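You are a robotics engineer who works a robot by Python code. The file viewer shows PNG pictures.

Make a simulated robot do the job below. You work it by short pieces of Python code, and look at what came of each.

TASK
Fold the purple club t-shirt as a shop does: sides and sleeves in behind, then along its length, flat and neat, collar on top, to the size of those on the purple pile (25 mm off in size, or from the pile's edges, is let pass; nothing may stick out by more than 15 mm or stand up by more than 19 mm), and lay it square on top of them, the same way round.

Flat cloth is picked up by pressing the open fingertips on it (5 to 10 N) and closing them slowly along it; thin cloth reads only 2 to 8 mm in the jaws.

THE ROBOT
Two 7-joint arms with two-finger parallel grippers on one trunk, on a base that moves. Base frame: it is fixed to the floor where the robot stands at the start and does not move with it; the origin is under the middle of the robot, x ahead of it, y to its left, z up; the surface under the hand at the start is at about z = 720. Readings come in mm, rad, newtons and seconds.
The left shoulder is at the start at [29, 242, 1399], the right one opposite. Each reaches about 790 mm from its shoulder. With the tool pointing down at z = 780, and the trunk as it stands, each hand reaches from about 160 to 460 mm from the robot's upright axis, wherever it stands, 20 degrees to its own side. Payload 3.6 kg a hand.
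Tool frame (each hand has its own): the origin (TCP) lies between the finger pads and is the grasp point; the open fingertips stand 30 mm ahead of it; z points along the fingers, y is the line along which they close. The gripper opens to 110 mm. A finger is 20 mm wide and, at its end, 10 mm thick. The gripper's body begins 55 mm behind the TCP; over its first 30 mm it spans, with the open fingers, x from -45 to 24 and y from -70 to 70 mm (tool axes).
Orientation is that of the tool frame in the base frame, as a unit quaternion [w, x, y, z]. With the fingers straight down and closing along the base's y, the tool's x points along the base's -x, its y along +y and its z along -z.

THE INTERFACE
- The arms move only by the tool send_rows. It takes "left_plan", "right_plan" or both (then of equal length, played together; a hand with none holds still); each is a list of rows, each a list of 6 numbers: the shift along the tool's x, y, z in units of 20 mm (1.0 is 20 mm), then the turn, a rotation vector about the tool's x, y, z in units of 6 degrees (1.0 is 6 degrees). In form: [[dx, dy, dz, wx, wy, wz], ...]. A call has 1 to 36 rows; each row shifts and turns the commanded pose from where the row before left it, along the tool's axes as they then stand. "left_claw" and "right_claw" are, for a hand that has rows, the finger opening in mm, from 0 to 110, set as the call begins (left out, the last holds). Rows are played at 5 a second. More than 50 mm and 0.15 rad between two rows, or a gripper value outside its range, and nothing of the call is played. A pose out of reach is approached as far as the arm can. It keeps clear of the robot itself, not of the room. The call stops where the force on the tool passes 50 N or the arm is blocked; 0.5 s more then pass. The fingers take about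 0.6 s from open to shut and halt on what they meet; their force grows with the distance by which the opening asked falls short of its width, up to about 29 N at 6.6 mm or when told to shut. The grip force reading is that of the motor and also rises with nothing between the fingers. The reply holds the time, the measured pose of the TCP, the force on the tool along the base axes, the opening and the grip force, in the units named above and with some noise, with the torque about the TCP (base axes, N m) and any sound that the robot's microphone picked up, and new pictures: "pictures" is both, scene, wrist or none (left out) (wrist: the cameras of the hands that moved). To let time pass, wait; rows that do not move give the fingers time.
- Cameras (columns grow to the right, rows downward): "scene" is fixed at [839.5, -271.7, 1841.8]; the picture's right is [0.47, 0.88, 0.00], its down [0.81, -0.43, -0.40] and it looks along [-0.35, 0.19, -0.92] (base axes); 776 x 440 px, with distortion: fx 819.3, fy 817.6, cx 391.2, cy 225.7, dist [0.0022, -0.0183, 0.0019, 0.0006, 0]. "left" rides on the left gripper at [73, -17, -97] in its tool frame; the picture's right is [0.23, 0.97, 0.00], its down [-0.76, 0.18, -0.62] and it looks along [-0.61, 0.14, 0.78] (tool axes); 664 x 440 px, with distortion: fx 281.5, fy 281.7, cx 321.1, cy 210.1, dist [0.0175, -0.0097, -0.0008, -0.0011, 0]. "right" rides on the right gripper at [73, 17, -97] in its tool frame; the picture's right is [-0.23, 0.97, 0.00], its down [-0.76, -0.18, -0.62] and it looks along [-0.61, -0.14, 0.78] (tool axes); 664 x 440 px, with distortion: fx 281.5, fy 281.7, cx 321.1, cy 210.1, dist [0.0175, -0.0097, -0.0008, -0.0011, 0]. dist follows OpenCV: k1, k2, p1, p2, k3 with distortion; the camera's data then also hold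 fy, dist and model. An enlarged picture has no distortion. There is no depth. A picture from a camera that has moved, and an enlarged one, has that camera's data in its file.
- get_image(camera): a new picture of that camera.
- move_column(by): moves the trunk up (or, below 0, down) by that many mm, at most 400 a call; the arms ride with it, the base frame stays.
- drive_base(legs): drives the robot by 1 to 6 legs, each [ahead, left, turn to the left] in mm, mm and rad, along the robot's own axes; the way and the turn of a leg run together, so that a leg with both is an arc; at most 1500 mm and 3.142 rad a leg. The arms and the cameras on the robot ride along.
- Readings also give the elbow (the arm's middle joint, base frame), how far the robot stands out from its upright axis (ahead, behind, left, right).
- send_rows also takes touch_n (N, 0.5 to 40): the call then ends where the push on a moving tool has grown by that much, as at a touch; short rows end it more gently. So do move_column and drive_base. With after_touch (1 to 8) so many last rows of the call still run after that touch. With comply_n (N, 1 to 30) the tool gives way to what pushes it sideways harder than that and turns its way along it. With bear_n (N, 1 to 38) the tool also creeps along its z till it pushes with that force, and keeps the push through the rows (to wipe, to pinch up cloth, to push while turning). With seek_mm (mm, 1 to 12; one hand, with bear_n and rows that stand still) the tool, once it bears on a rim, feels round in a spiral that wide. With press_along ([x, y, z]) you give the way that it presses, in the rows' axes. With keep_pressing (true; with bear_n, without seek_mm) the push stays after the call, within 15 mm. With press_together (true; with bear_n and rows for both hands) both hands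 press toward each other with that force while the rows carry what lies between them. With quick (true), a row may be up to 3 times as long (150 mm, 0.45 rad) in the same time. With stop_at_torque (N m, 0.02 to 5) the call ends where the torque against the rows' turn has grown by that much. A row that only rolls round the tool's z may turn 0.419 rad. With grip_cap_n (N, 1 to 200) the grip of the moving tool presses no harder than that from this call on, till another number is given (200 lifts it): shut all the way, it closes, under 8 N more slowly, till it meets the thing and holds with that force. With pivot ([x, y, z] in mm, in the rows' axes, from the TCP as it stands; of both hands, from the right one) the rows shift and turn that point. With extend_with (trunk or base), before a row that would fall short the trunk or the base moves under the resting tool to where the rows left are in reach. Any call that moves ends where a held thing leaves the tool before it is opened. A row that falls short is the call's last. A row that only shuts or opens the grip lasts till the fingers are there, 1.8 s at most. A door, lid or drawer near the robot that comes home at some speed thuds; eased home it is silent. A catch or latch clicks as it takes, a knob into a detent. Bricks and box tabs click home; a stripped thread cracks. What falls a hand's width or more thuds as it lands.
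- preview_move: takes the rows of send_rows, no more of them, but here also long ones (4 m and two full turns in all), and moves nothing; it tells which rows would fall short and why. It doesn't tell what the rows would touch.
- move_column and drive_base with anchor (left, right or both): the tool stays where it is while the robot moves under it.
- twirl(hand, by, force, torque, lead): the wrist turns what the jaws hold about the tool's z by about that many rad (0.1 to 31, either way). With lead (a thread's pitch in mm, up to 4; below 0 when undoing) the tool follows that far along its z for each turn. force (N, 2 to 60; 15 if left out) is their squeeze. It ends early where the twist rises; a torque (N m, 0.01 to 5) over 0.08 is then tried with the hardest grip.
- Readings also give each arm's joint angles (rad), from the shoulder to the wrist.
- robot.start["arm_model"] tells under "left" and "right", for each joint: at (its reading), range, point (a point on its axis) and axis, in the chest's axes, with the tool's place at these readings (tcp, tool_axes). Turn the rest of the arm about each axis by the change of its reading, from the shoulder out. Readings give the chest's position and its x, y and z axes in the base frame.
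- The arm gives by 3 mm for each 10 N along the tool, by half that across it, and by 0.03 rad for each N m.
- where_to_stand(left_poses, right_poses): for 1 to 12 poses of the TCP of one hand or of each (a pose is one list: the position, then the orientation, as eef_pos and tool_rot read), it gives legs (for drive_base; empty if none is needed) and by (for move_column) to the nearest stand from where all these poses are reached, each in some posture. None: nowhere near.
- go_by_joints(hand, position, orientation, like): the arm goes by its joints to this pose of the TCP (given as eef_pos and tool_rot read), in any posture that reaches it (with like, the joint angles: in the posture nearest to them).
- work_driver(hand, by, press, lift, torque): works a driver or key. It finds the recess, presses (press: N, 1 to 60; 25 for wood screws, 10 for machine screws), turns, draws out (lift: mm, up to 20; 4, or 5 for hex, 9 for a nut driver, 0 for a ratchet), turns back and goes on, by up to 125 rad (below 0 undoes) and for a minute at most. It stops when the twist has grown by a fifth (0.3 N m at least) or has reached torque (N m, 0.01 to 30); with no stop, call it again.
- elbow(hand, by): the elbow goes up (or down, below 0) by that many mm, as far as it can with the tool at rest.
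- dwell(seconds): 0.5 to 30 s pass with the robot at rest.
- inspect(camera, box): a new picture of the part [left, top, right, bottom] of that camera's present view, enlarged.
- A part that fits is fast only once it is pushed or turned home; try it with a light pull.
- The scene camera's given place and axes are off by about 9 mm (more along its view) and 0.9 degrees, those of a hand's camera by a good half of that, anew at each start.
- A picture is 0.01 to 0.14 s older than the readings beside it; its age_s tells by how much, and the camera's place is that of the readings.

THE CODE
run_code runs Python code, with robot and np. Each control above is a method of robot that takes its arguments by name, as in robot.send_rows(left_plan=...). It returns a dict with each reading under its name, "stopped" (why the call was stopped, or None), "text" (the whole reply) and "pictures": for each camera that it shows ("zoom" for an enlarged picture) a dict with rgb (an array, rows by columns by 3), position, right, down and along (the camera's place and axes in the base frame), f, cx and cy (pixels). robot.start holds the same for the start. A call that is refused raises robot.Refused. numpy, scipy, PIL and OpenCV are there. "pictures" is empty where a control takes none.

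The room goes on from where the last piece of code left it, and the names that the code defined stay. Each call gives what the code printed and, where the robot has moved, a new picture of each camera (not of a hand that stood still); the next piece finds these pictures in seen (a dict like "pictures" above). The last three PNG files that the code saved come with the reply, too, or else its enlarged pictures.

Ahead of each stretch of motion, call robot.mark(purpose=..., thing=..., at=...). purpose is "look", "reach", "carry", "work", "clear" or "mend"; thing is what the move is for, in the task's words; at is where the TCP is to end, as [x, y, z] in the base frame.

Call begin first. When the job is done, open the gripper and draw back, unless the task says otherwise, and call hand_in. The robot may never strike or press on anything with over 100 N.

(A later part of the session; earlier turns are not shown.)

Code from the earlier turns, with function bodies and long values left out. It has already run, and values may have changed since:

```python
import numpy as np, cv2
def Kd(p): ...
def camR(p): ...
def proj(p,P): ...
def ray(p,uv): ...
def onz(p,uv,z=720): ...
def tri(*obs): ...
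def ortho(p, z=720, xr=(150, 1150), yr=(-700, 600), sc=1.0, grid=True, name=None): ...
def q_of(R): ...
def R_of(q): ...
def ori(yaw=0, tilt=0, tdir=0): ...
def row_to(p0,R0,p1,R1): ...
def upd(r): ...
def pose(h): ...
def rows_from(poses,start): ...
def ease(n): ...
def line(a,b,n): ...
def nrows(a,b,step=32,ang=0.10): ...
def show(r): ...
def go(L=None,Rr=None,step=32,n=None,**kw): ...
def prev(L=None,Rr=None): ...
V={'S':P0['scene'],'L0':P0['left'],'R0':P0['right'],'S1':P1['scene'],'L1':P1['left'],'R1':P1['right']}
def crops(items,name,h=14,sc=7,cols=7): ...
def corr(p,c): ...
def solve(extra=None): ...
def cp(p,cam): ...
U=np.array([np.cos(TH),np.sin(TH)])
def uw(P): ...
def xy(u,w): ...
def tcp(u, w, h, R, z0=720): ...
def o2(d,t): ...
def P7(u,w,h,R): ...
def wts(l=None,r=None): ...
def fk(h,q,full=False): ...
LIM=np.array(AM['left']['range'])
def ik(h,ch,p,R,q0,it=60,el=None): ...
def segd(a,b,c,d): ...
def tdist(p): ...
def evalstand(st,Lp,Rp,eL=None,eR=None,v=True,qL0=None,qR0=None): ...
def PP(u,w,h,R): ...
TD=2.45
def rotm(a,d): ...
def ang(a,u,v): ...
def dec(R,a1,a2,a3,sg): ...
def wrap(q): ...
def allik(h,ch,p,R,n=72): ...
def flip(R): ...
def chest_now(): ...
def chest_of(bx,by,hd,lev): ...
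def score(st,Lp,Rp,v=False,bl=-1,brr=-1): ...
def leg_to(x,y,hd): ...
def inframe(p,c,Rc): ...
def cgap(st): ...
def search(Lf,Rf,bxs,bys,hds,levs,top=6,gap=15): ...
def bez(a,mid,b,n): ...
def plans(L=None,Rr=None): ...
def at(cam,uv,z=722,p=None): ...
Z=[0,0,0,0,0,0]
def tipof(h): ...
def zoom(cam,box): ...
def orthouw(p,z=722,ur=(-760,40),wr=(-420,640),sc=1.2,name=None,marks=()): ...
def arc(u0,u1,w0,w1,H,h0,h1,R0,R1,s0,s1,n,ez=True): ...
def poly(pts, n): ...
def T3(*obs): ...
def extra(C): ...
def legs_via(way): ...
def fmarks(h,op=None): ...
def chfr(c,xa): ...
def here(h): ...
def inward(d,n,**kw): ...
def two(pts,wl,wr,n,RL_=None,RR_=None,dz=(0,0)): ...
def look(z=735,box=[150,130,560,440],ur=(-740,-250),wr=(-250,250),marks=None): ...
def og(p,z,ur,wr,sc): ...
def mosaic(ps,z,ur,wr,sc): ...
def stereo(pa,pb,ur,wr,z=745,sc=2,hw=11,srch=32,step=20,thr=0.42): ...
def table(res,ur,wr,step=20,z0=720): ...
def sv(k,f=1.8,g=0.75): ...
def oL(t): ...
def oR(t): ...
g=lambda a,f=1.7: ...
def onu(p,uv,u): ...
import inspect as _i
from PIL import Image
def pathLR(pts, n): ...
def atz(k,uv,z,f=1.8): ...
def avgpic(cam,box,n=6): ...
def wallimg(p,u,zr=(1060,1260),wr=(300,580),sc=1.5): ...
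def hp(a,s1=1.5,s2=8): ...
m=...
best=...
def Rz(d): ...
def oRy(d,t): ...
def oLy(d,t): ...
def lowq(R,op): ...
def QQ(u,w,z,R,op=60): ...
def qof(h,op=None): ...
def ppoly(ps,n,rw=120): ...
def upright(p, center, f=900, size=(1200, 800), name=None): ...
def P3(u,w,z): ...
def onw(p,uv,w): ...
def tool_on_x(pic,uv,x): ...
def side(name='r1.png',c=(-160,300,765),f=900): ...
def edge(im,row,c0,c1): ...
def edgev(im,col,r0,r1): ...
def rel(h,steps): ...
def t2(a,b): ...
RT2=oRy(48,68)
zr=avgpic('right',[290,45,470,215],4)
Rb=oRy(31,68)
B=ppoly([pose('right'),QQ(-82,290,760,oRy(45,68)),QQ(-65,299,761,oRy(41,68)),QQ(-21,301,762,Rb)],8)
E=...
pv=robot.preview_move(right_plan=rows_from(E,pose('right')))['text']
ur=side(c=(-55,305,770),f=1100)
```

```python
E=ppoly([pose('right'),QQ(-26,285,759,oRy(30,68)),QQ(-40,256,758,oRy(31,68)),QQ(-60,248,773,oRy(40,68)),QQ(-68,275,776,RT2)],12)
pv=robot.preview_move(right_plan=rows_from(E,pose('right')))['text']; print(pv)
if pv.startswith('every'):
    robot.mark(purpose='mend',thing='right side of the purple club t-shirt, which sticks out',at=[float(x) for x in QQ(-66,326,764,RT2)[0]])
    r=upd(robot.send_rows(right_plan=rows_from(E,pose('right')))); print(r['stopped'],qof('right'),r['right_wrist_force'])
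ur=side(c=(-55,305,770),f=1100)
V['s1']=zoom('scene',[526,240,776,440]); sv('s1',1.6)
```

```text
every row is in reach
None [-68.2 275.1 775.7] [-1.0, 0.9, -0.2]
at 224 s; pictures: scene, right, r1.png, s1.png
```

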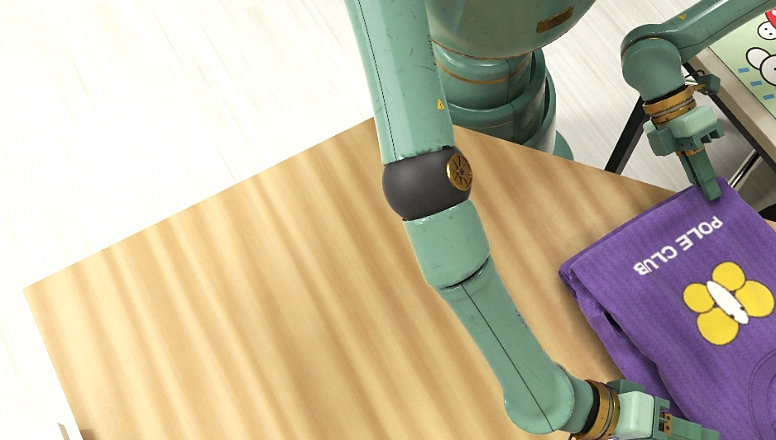

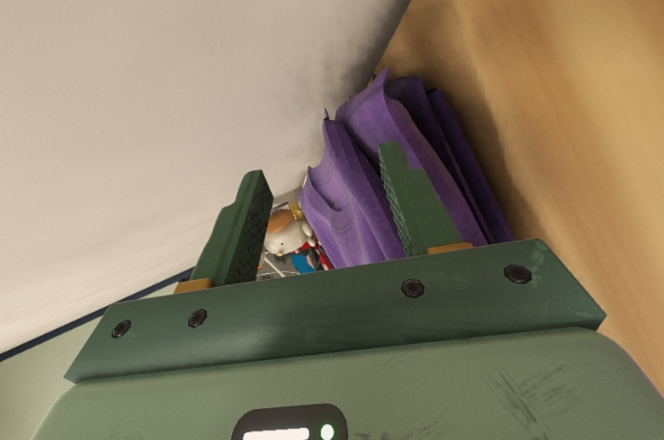

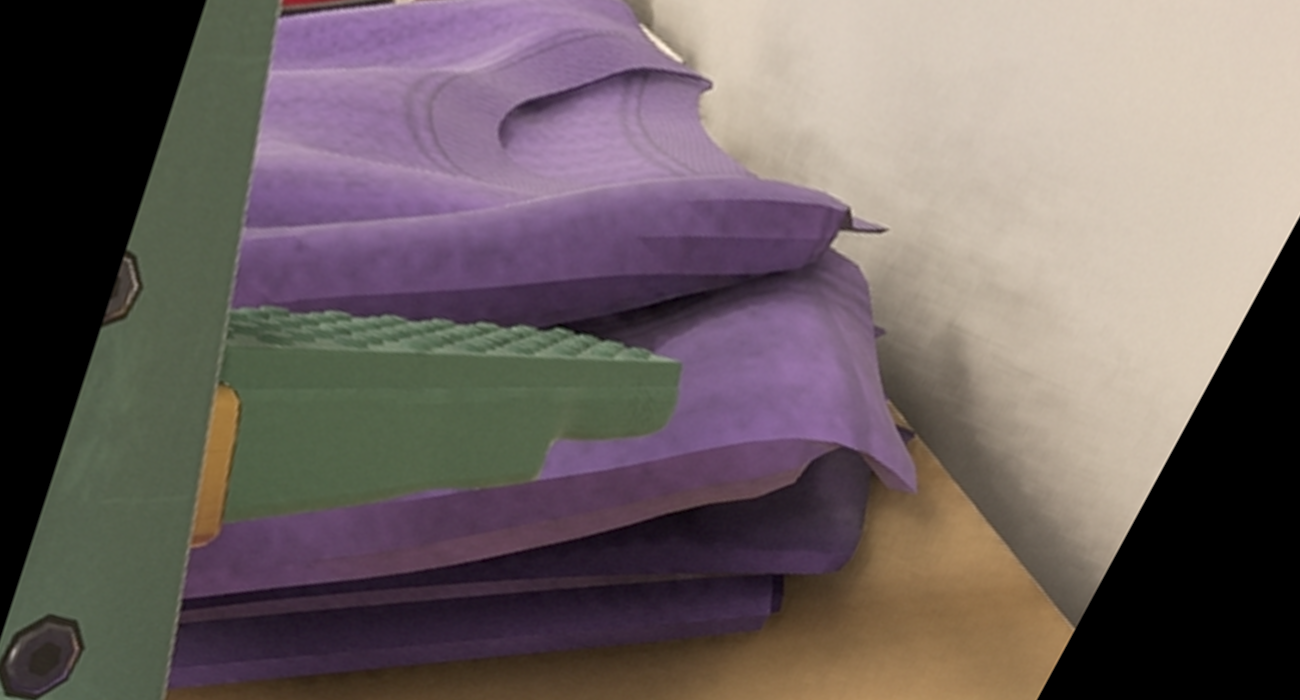

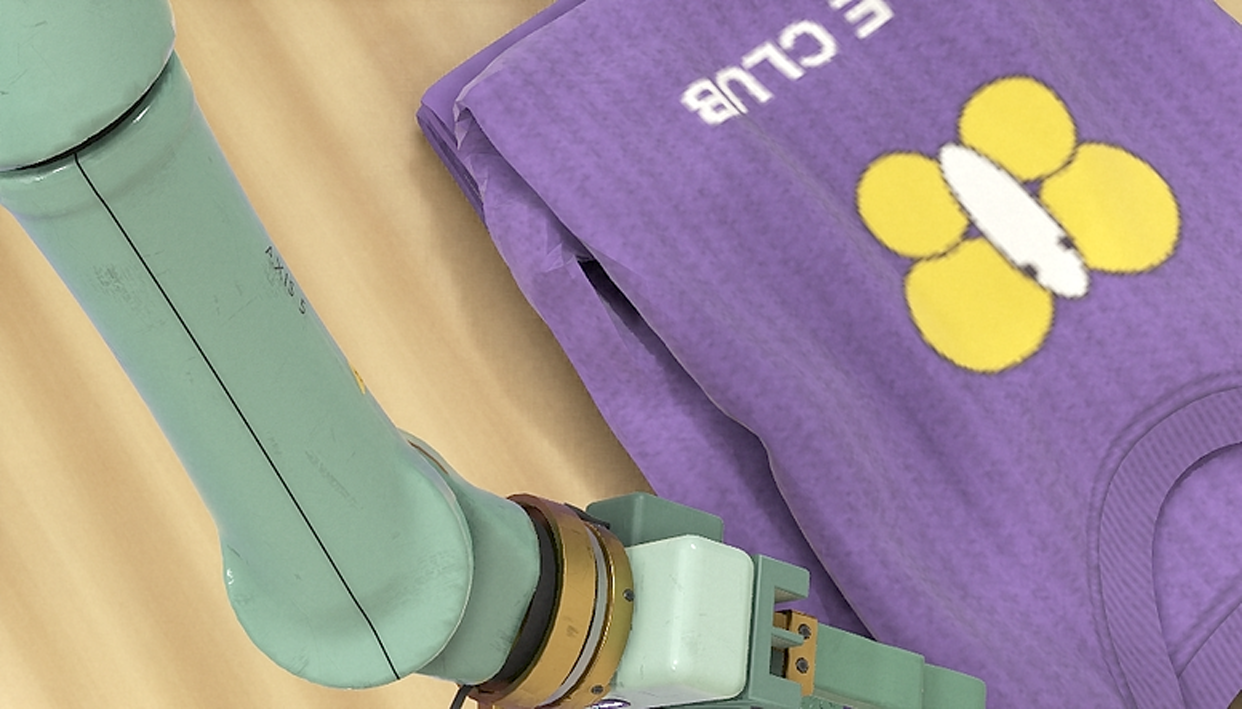

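```python
a=orthouw(V['l16'],z=728,ur=(-200,40),wr=(-200,200),sc=1.6)
b=orthouw(V['l15'],z=728,ur=(-200,40),wr=(-200,200),sc=1.6)
ims=[]
for k in ['l21','r21']: ims.append(orthouw(V[k],z=740,ur=(-720,-300),wr=(-200,200),sc=1.6))
Image.fromarray(np.vstack([np.hstack([a,b]),np.hstack(ims)])).save('o.png')
ims=[cv2.resize(V[k]['rgb'],(664,440)) for k in ['l24','r24','s24b','s25']]
Image.fromarray(np.vstack([np.hstack(ims[:2]),np.hstack(ims[2:])])).save('o2.png')
ims=[cv2.resize(V[k]['rgb'],(664,440)) for k in ['s19','r19','l23','r23']]
Image.fromarray(np.vstack([np.hstack(ims[:2]),np.hstack(ims[2:])])).save('z.png')
```

```text
at 224 s; pictures: o.png, o2.png, z.png
```

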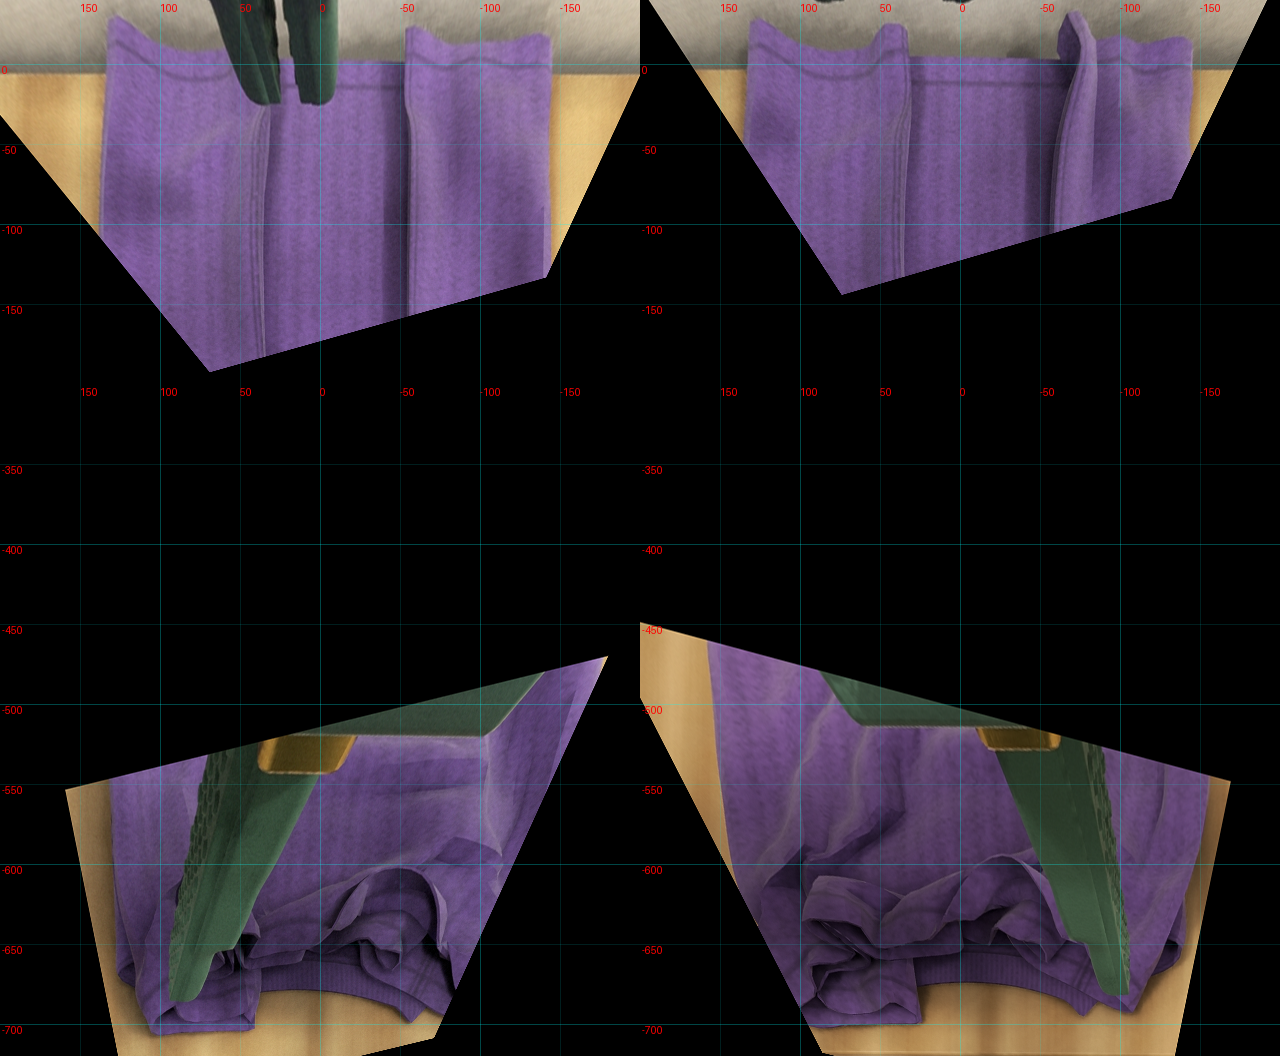

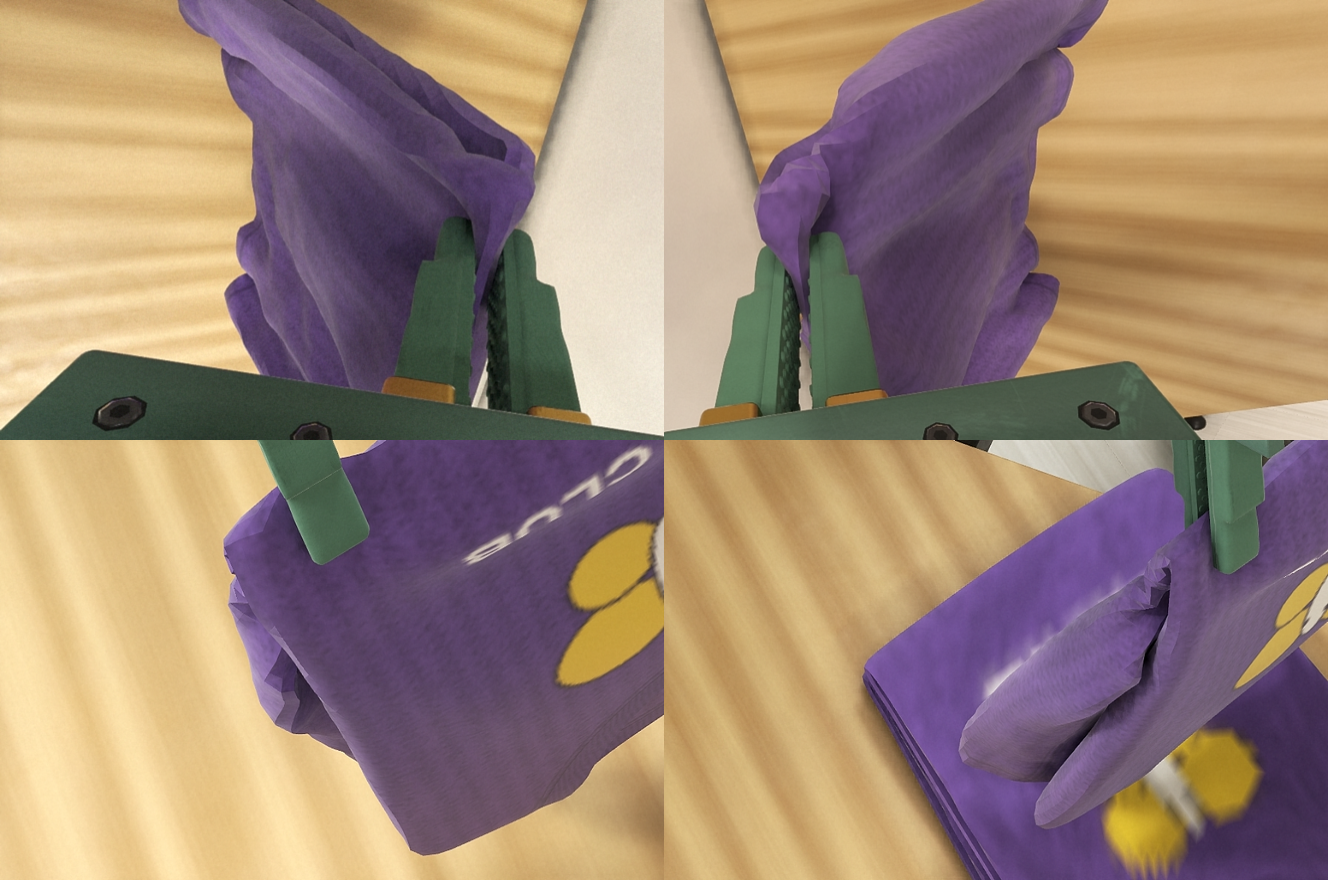

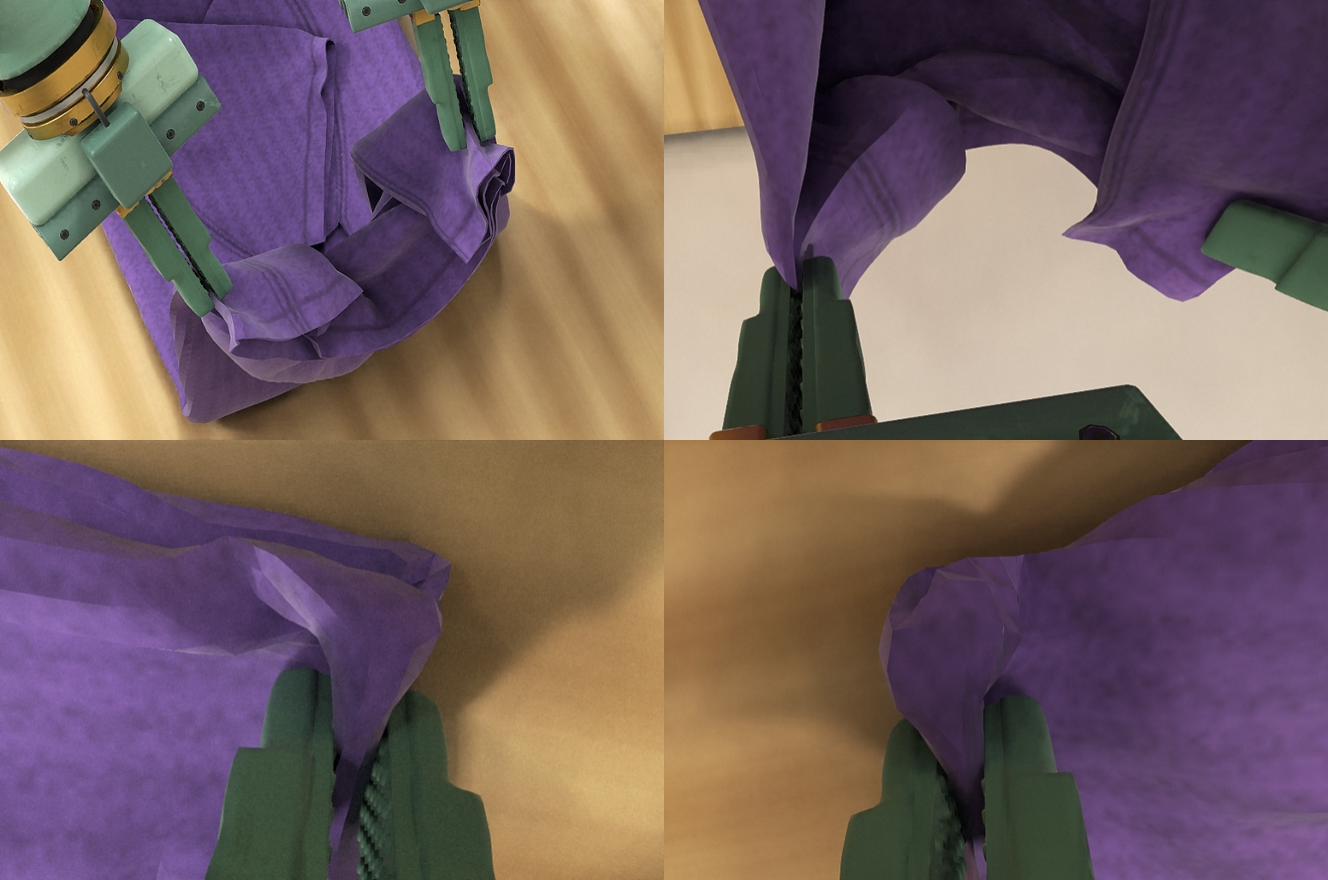

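```python
RG=oR(62)
pre=QQ(-392,368,764,RG,48)
path=ppoly([pose('right'),QQ(-110,235,800,oRy(50,68),54),QQ(-270,215,812,oRy(40,66),54),QQ(-385,265,800,oRy(15,63),50),QQ(-405,340,772,RG,48),pre],22)
L=[pose('left')]*12+poly([here('left'),(-338,540,115,oL(60))],10)
pv=robot.preview_move(**plans(L,path))['text']; print(pv)
if pv.startswith('every'):
    robot.mark(purpose='mend',thing='fold of the purple club t-shirt, to take it back to the table',at=[float(x) for x in QQ(-322,338,759,RG,48)[0]])
    r=upd(robot.send_rows(**plans(L,path),right_claw=48)); show(r); print(qof('right'),tipof('left'))
zr=zoom('right',[130,0,560,285]); ur=upright(zr,P3(-345,370,770),f=900,size=(1300,700),name='r1.png')
V['s1']=zoom('scene',[476,140,776,440]); sv('s1',1.6)
```

```text
every row is in reach
t 229.1 stopped: None
left [547.3 352.6 854.9] z [ 0.87  0.04 -0.5 ] y [0.5  0.02 0.87] F [0.8, 0.1, -0.7] open 6.6 grip 23.8 elbow [362.9, 633.9, 972.9] q [0.791, 0.565, -1.614, 2.166, 0.218, -1.951, 0.649]
right [516.4 180.2 808.9] z [ 0.88  0.04 -0.47] y [-0.47 -0.02 -0.88] F [-0.8, -0.2, 0.4] open 48.2 grip 0.3 elbow [351.2, -114.8, 931.0] q [0.55, 0.49, -1.571, 2.044, -0.056, -1.904, 0.634]
base [145.3, 238.0, 0.057] chest [196.5, 239.7, 1197.9] [0.9889, 0.0545, -0.1381] travel [-311.0, 452.0] out [440.0, 320.0, 450.0, 420.0]
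["left joints allow a turn about the tool's z of: [4.712, -3.665]", "right joints allow a turn about the tool's z of: [3.491, -4.887]"]
[-391.6  368.8  764.7] [-337.7  539.5  835.6]
at 229 s; pictures: scene, right, left, r1.png, s1.png
```

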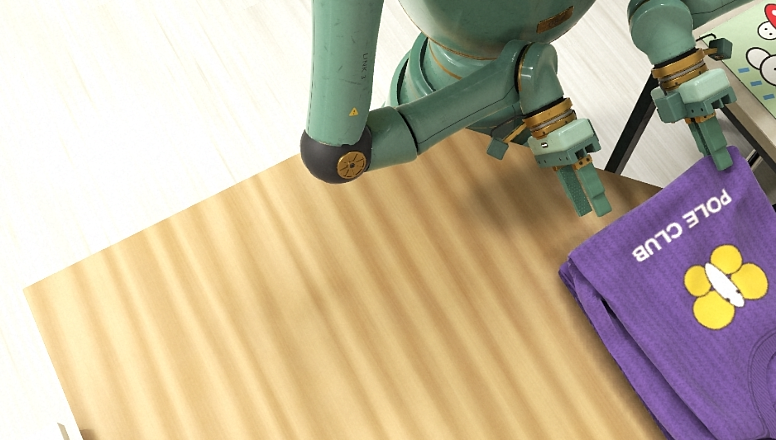

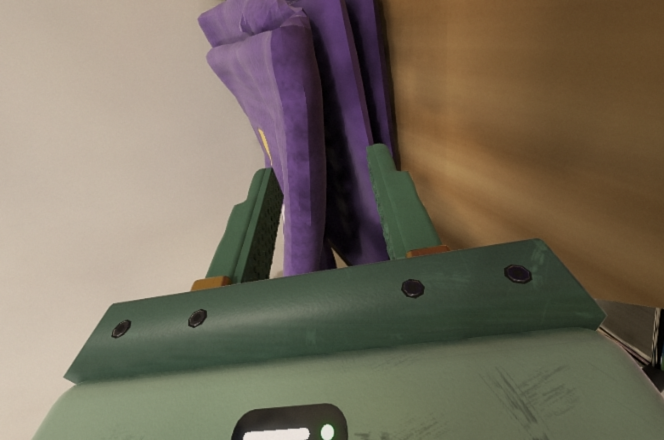

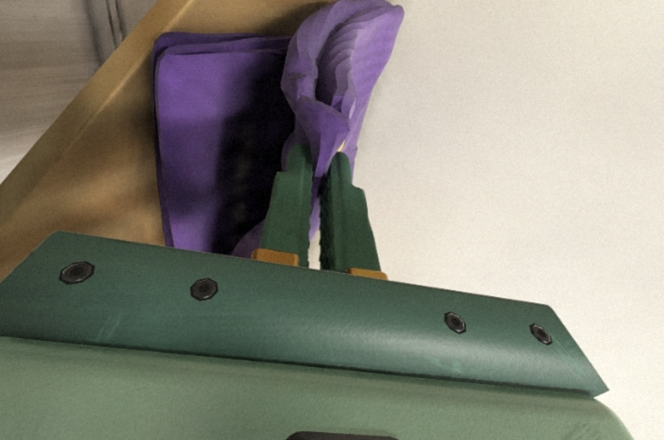

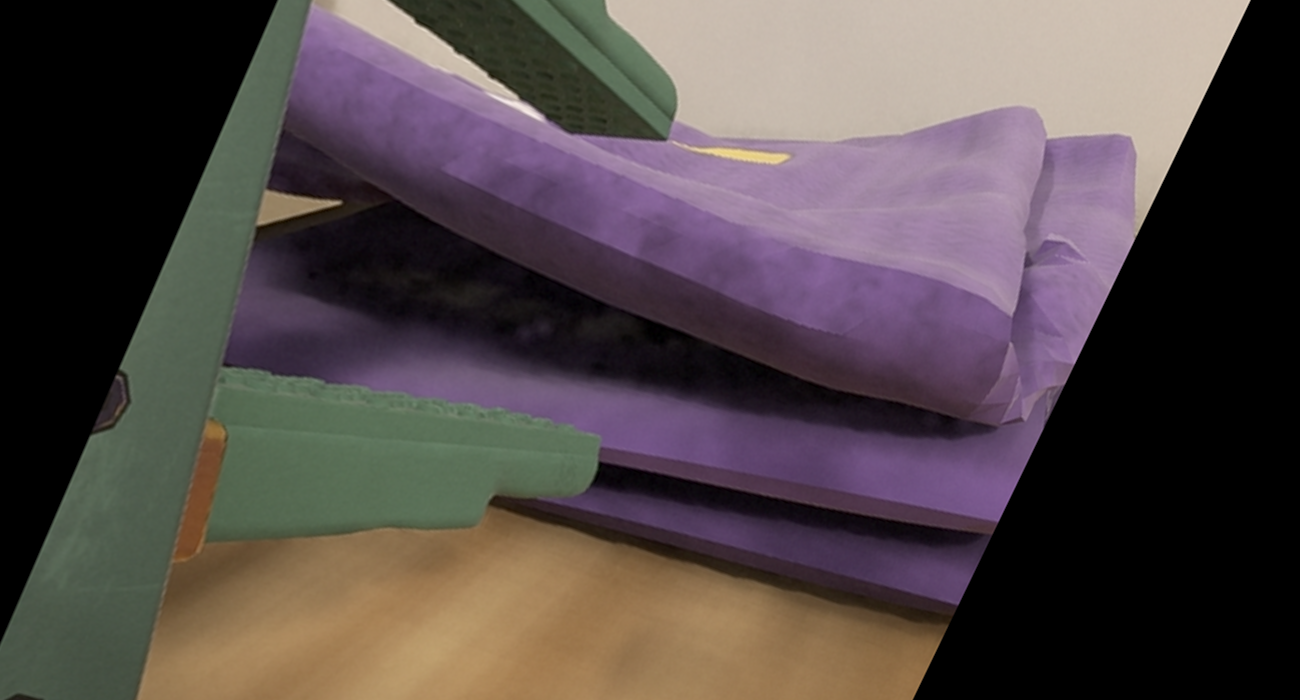

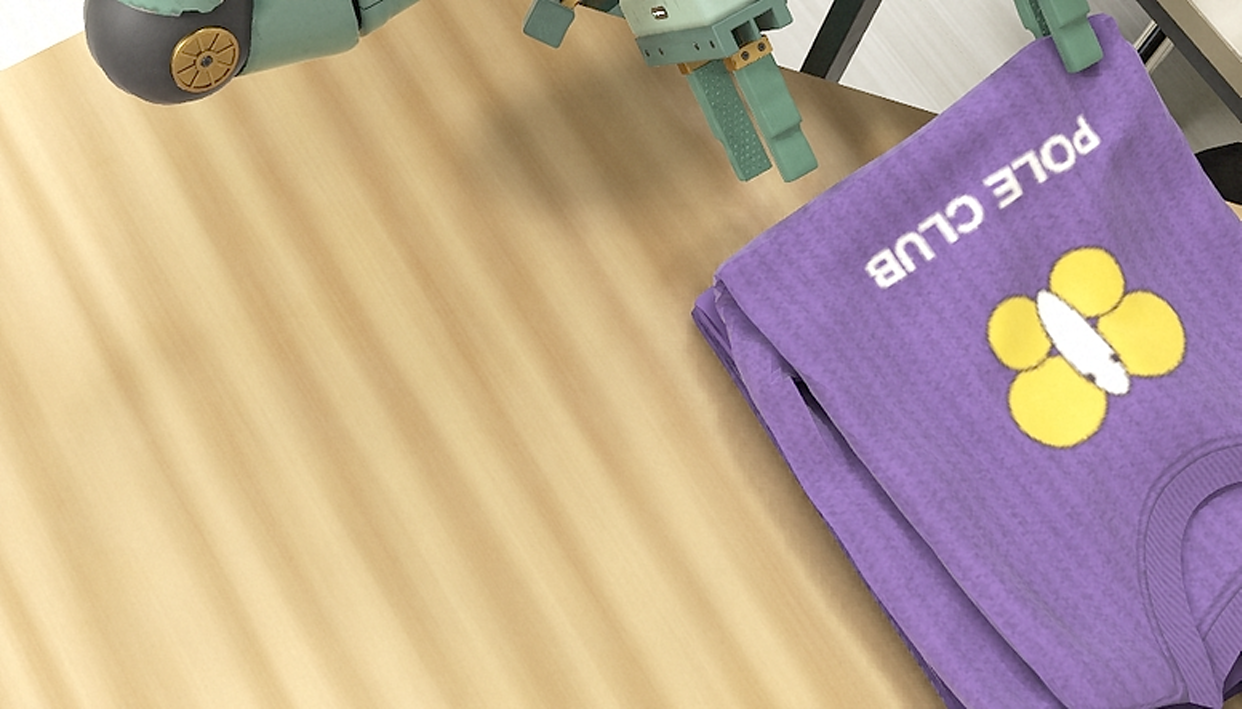

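```python
def onu(p,uv,u):
    d=p['along']+(uv[0]-p['cx'])/p['f']*p['right']+(uv[1]-p['cy'])/p['f']*p['down']; c=p['position']
    u0=uw(c)[0]; du=d[:2]@U; X=c+d*(u-u0)/du; return np.r_[uw(X),X[2]].round(1).tolist()
print(uw(ur['position']),ur['position'][2])
for u in (-350,-340): 
    print('under',[onu(ur,p,u) for p in [(400,205),(600,297),(700,340),(830,388),(920,405),(1000,423)]])
    print('top',[onu(ur,p,u) for p in [(400,50),(600,150),(800,245),(980,290),(1012,330)]])
print('pile near edge',[onu(ur,p,-350) for p in [(600,450),(800,488),(990,520)]])
for z in (770,780,790,800): print(z,[atz('s1',p,z,1.6)[0].tolist() for p in [(715,275),(760,238),(830,190),(935,118)]])
```

```text
[-496.77030096  291.68411366] 840.2862345097341
under [[-350.0, 428.7, 794.9], [-350.0, 378.7, 781.6], [-350.0, 356.6, 776.4], [-350.0, 330.7, 771.8], [-350.0, 314.6, 771.9], [-350.0, 301.4, 771.5]]
top [[-350.0, 424.3, 827.1], [-350.0, 377.9, 810.8], [-350.0, 338.1, 797.6], [-350.0, 307.6, 794.1], [-350.0, 301.9, 788.2]]
under [[-340.0, 438.0, 791.8], [-340.0, 384.6, 777.6], [-340.0, 361.1, 772.1], [-340.0, 333.3, 767.1], [-340.0, 316.2, 767.3], [-340.0, 302.0, 766.9]]
top [[-340.0, 433.3, 826.2], [-340.0, 383.8, 808.8], [-340.0, 341.2, 794.7], [-340.0, 308.7, 790.9], [-340.0, 302.6, 784.6]]
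pile near edge [[-350.0, 379.5, 746.8], [-350.0, 334.9, 749.7], [-350.0, 300.4, 752.8]]
770 [[-350.1, 308.2], [-356.3, 344.9], [-361.0, 399.5], [-368.2, 483.5]]
780 [[-347.8, 304.3], [-353.9, 340.7], [-358.5, 394.8], [-365.7, 478.0]]
790 [[-345.4, 300.5], [-351.5, 336.5], [-356.1, 390.1], [-363.2, 472.6]]
800 [[-343.1, 296.6], [-349.1, 332.3], [-353.6, 385.4], [-360.7, 467.1]]
at 229 s; pictures: none, as the robot has not moved
```

```python
path=ppoly([pose('right'),QQ(-372,343,760,RG,48),QQ(-333,338,759.5,RG,48)],6)
r=upd(robot.send_rows(right_plan=rows_from(path,pose('right')),touch_n=3)); print(r['stopped'],qof('right'),r['right_wrist_force'])
if not r['stopped']:
    r=upd(robot.send_rows(right_plan=[Z]*7,right_claw=0,grip_cap_n=25)); show(r); print(tipof('left'),tipof('right'))
zr=zoom('right',[130,0,560,285]); ur=upright(zr,P3(-335,335,780),f=900,size=(1300,700),name='r1.png')
V['s1']=zoom('scene',[476,140,776,440]); sv('s1',1.6)
```

```text
stopped in row 6 (right hand): the force on the tool changed by as much as was asked; the commanded pose now lies on the row's line, as far along as the tool got [-333.5  338.   759. ] [-0.8, -0.3, 0.9]
at 233 s; pictures: scene, right, r1.png, s1.png
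```

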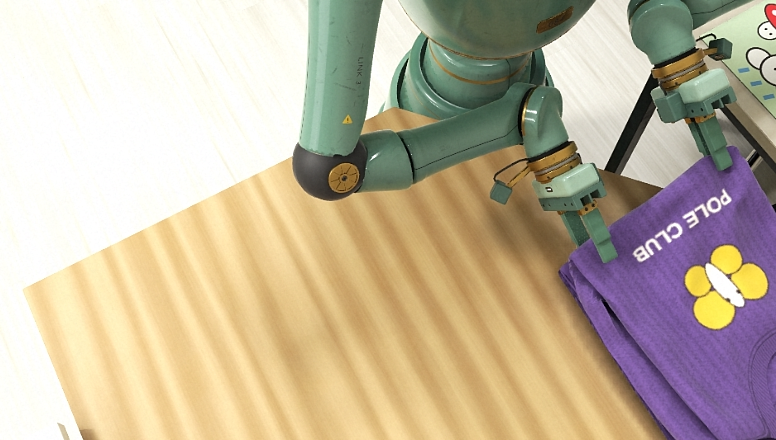

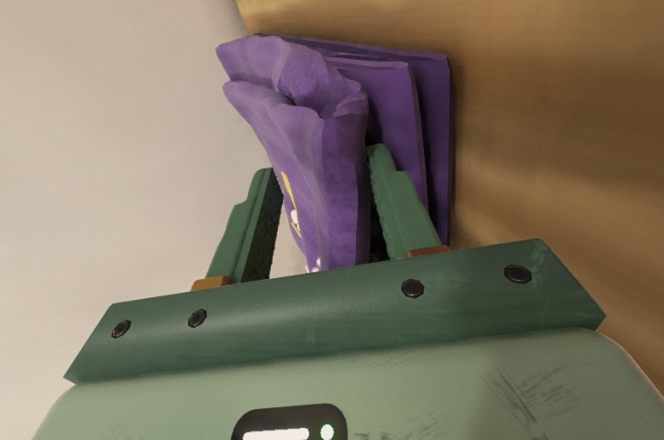

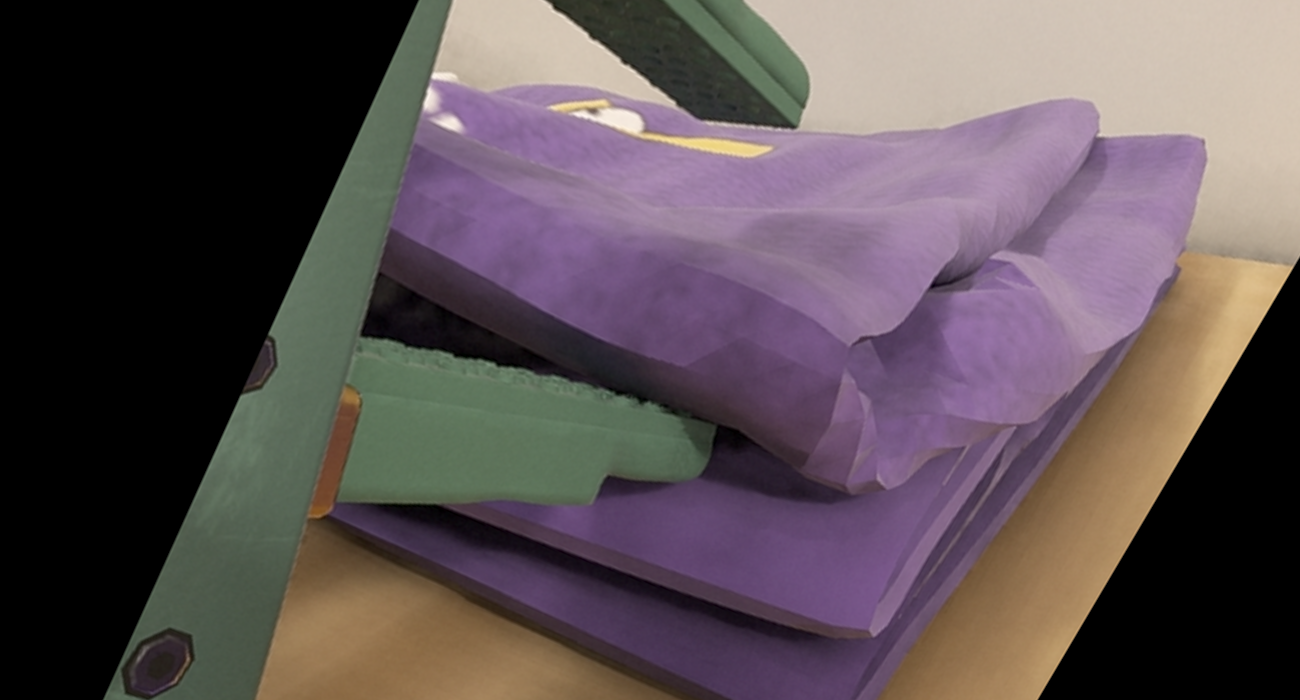

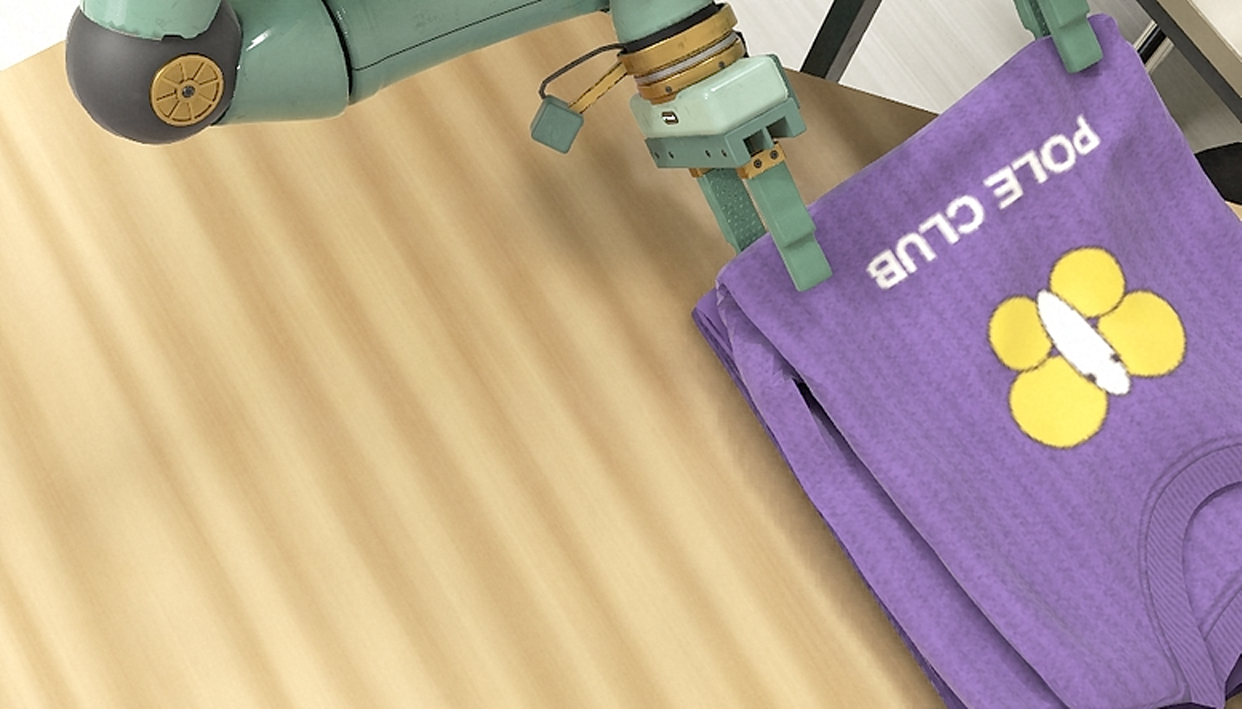

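```python
r=upd(robot.send_rows(right_plan=[Z]*7,right_claw=0,grip_cap_n=25)); show(r); print(tipof('left'),tipof('right'))
V['s1']=zoom('scene',[476,140,776,440]); sv('s1',1.6)
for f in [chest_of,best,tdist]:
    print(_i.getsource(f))
```

```text
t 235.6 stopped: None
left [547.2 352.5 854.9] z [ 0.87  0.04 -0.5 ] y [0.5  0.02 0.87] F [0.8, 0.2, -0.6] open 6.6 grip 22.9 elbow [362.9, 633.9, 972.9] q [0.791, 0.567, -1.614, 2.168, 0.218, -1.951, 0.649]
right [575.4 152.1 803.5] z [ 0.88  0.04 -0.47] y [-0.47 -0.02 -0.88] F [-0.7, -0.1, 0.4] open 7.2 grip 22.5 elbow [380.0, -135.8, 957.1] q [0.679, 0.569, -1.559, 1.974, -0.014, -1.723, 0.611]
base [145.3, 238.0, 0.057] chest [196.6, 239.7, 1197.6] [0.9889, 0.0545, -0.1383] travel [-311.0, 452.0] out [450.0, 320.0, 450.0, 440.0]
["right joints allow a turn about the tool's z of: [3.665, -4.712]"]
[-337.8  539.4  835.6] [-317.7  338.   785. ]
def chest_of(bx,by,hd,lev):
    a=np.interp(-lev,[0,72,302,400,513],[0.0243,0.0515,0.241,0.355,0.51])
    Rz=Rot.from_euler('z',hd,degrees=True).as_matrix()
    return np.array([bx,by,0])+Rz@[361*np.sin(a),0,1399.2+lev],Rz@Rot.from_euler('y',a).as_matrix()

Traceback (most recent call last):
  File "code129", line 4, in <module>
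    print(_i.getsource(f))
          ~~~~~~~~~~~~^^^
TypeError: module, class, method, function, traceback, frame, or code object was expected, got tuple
at 236 s; pictures: scene, right, s1.png
```

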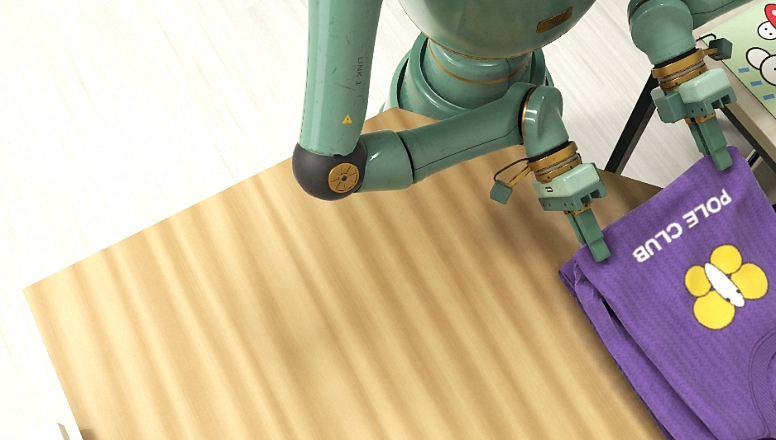

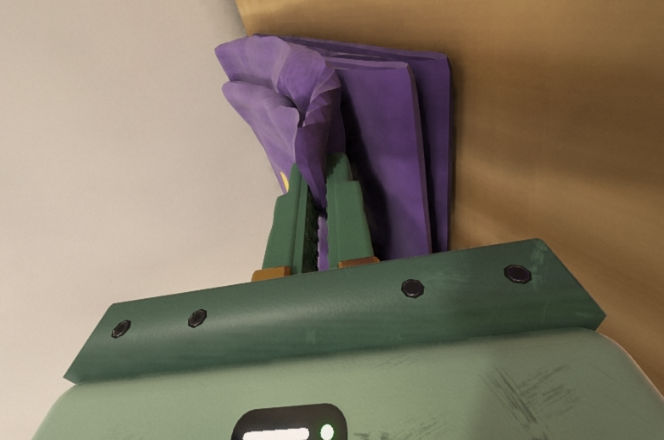

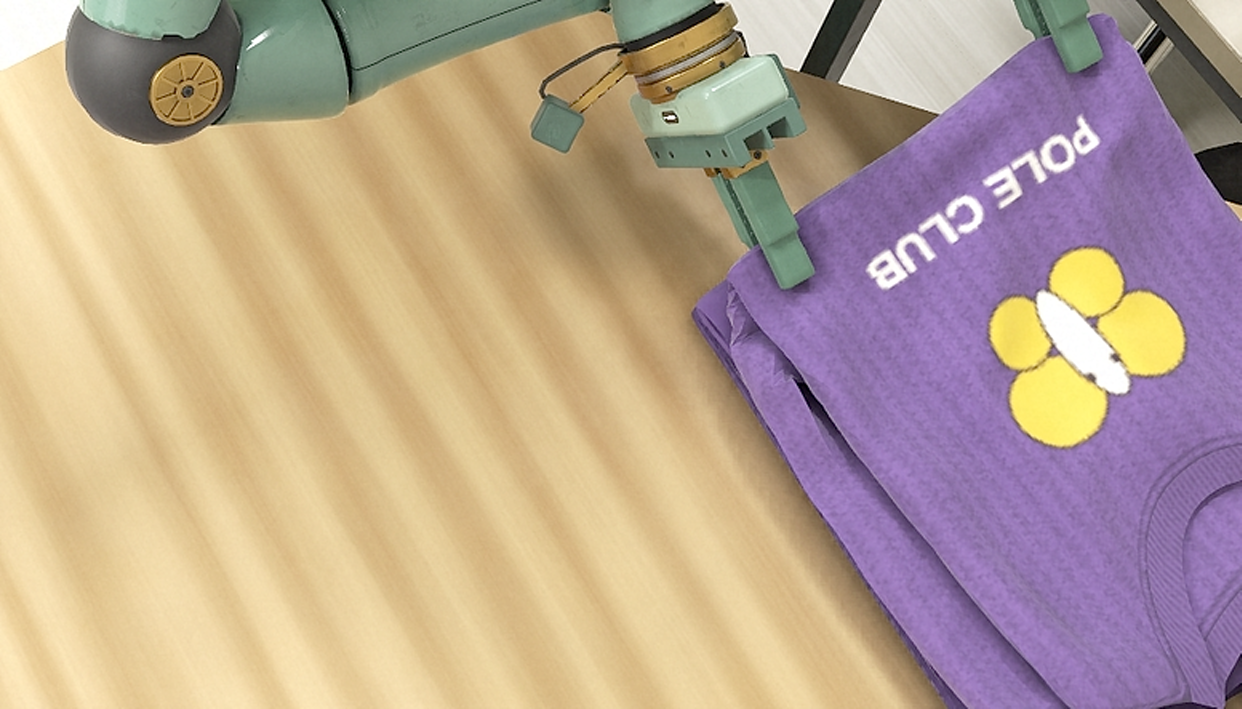

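```python
import linecache,re
src=None
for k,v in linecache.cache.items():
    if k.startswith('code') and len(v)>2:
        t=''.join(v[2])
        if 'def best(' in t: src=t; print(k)
m=re.search(r'^def best\(.*?(?=^\S)',src+'\nX',re.S|re.M); print(m.group(0)); exec(m.group(0))
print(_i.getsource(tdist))
def stand(u,w,lev,hd=TD): return (*xy(u,w),hd,lev)
WC=30
def pair(u,h,t,hs=103): return PP(u,WC+hs,h,oL(t)),PP(u,WC-hs,h,oR(t))
def chk(st,lst):
    ps=[pair(*a) for a in lst]; print('stand',uw(np.array(st[:2])).round(0),st[3],'gap %.0f'%cgap(st)); 
    print('  score',score(st,[p[0] for p in ps],[p[1] for p in ps],v=True,bl=0,brr=0))
for su,lev in ((-1015,-201),(-980,-260)):
    chk(stand(su,WC,lev),[(-715,400,10),(-735,280,0),(-600,220,-10),(-430,25,-20),(-430,25,0)])
```

```text
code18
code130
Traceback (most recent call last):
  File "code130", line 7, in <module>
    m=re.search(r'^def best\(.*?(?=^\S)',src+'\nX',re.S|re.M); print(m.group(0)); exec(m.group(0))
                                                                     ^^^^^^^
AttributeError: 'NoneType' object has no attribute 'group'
at 236 s; pictures: none, as the robot has not moved
```

```python
src=''.join(linecache.cache['code18'][2])
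m=re.search(r'^def best\(.*?(?=^\S)',src+'\nX',re.S|re.M); print(m.group(0)); exec(m.group(0))
print(LIM)
def stand(u,w,lev,hd=TD): return (*xy(u,w),hd,lev)
WC=30
def pair(u,h,t,hs=103): return PP(u,WC+hs,h,oL(t)),PP(u,WC-hs,h,oR(t))
def chk(st,lst):
    ps=[pair(*a) for a in lst]; print('stand',uw(np.array(st[:2])).round(0),st[3],'gap %.0f'%cgap(st)); 
    print('  score',score(st,[p[0] for p in ps],[p[1] for p in ps],v=True,bl=0,brr=0))
for su,lev in ((-1015,-201),(-980,-260)):
    chk(stand(su,WC,lev),[(-715,400,10),(-735,280,0),(-600,220,-10),(-430,25,-20),(-430,25,0)])
```

```text
[[-1.15192  2.96706]
 [-0.40143  2.56563]
 [-2.56563  2.56563]
 [ 0.03491  2.51327]
 [-2.86234  2.86234]
 [-2.86234  2.86234]
 [-3.00197  3.00197]]
stand [-1015.    30.] -201 gap 173
  L ext 272 [ 1.9  0.5 -1.1  2.4 -2.1  2.4  2.6] [ 262.  193. 1254.] | R ext 272 [ 1.9  0.5 -1.1  2.4 -2.1  2.4  2.7] [ 290. -535. 1261.] | arms 206 trunk 249
  L ext 248 [ 1.6  0.5 -1.4  2.5  2.4 -2.2  1.1] [ 259.  208. 1172.] | R ext 248 [ 1.6  0.5 -1.3  2.5  2.4 -2.2  1.2] [ 291. -543. 1157.] | arms 206 trunk 246
  L ext 404 [ 1.7  0.5 -1.6  1.9  2.3 -1.9  0.4] [ 261.  207. 1177.] | R ext 404 [ 1.6  0.5 -1.6  1.9  2.3 -1.9  0.4] [ 292. -545. 1166.] | arms 206 trunk 408
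  none True True
  L ext 576 [ 1.5  0.1 -2.1  0.8  2.1 -1.2 -0.5] [ 285.   74. 1111.] | R ext 576 [ 1.5  0.1 -2.2  0.8  2.2 -1.2 -0.6] [ 307. -408. 1115.] | arms 206 trunk 409
  score 0.9112296892358435
stand [-980.   30.] -260 gap 131
  L ext 279 [ 2.1  0.4 -0.9  2.4 -1.9  2.5  2.7] [ 311.  167. 1242.] | R ext 279 [ 2.1  0.4 -0.9  2.4 -2.   2.5  2.7] [ 341. -499. 1241.] | arms 206 trunk 212
  none True True
  L ext 354 [ 1.7  0.6 -1.4  2.1 -2.2  2.2  2.3] [ 307.  217. 1108.] | R ext 354 [ 1.7  0.6 -1.4  2.1 -2.2  2.2  2.3] [ 340. -551. 1110.] | arms 206 trunk 351
  L ext 579 [ 1.6  0.1 -2.1  0.8 -1.6  1.7  1.7] [ 343.   73. 1075.] | R ext 579 [ 1.6  0.1 -2.1  0.8 -1.5  1.6  1.7] [ 364. -402. 1079.] | arms 206 trunk 409
  L ext 507 [ 1.7  0.3 -2.1  1.3  2.  -1.2 -0.2] [ 339.  139. 1107.] | R ext 507 [ 1.8  0.3 -2.1  1.3  2.  -1.2 -0.2] [ 366. -466. 1115.] | arms 206 trunk 444
  score 0.5297608303347611
at 236 s; pictures: none, as the robot has not moved
```

```python
def pathLR(pts,n,WL,WR,du=7,dh=-4):
    L=poly([here('left')]+[(u,WL,h,oL(t)) for u,h,t in pts],n)
    Rr=poly([here('right')]+[(u+du,WR,h+dh,oR(t)) for u,h,t in pts],n)
    return L,Rr
L,Rr=pathLR([(-312,150,55),(-260,270,45),(-235,385,38),(-300,405,35),(-420,400,28)],32,539,337)
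pv=robot.preview_move(**plans(L,Rr))['text']; print(pv)
bx,by=xy(-1085,WC+3)
legs=legs_via([(*xy(-900,370),3.2),(bx,by,2.8)]); print(legs)
if pv.startswith('every'):
    robot.mark(purpose='mend',thing='purple club t-shirt, back to the table to reset its side flaps',at=[float(x) for x in PP(-432,WC+103,25,oL(0))[0]])
    r=upd(robot.send_rows(**plans(L,Rr))); show(r); print(tipof('left'),tipof('right'))
```

```text
every row is in reach
chest gaps [62, 65, 68, 71, 74, 77, 81, 87, 92, 99, 99, 105, 117, 133, 151, 170, 188, 206, 224, 243]
[[-130.7749768891113, -70.44802075591072, -0.0011494639361814551], [-188.22677682356843, -335.2093088849104, -0.006981317007977321]]
t 242.5 stopped: None
left [ 477.1  350.2 1148.5] z [ 0.47  0.01 -0.88] y [0.88 0.04 0.47] F [0.3, 0.3, -0.8] open 6.6 grip 23.6 elbow [467.0, 622.9, 1285.0] q [2.007, 0.506, -1.288, 2.449, 2.431, -2.279, 1.171]
right [ 490.9  147.2 1143.9] z [ 0.47  0.02 -0.88] y [-0.88 -0.03 -0.47] F [-0.2, 0.1, -0.6] open 6.9 grip 24.5 elbow [504.9, -125.1, 1278.1] q [1.984, 0.548, -1.285, 2.475, 2.436, -2.311, 1.197]
base [145.3, 238.0, 0.057] chest [197.0, 239.8, 1196.5] [0.9887, 0.0545, -0.1394] travel [-311.0, 452.0] out [420.0, 320.0, 440.0, 450.0]
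["left joints allow a turn about the tool's z of: [4.538, -2.443]", "right joints allow a turn about the tool's z of: [2.443, -4.538]"]
[-419.8  540.  1119.6] [-414.6  336.8 1115.1]
at 243 s; pictures: scene, right, left
```

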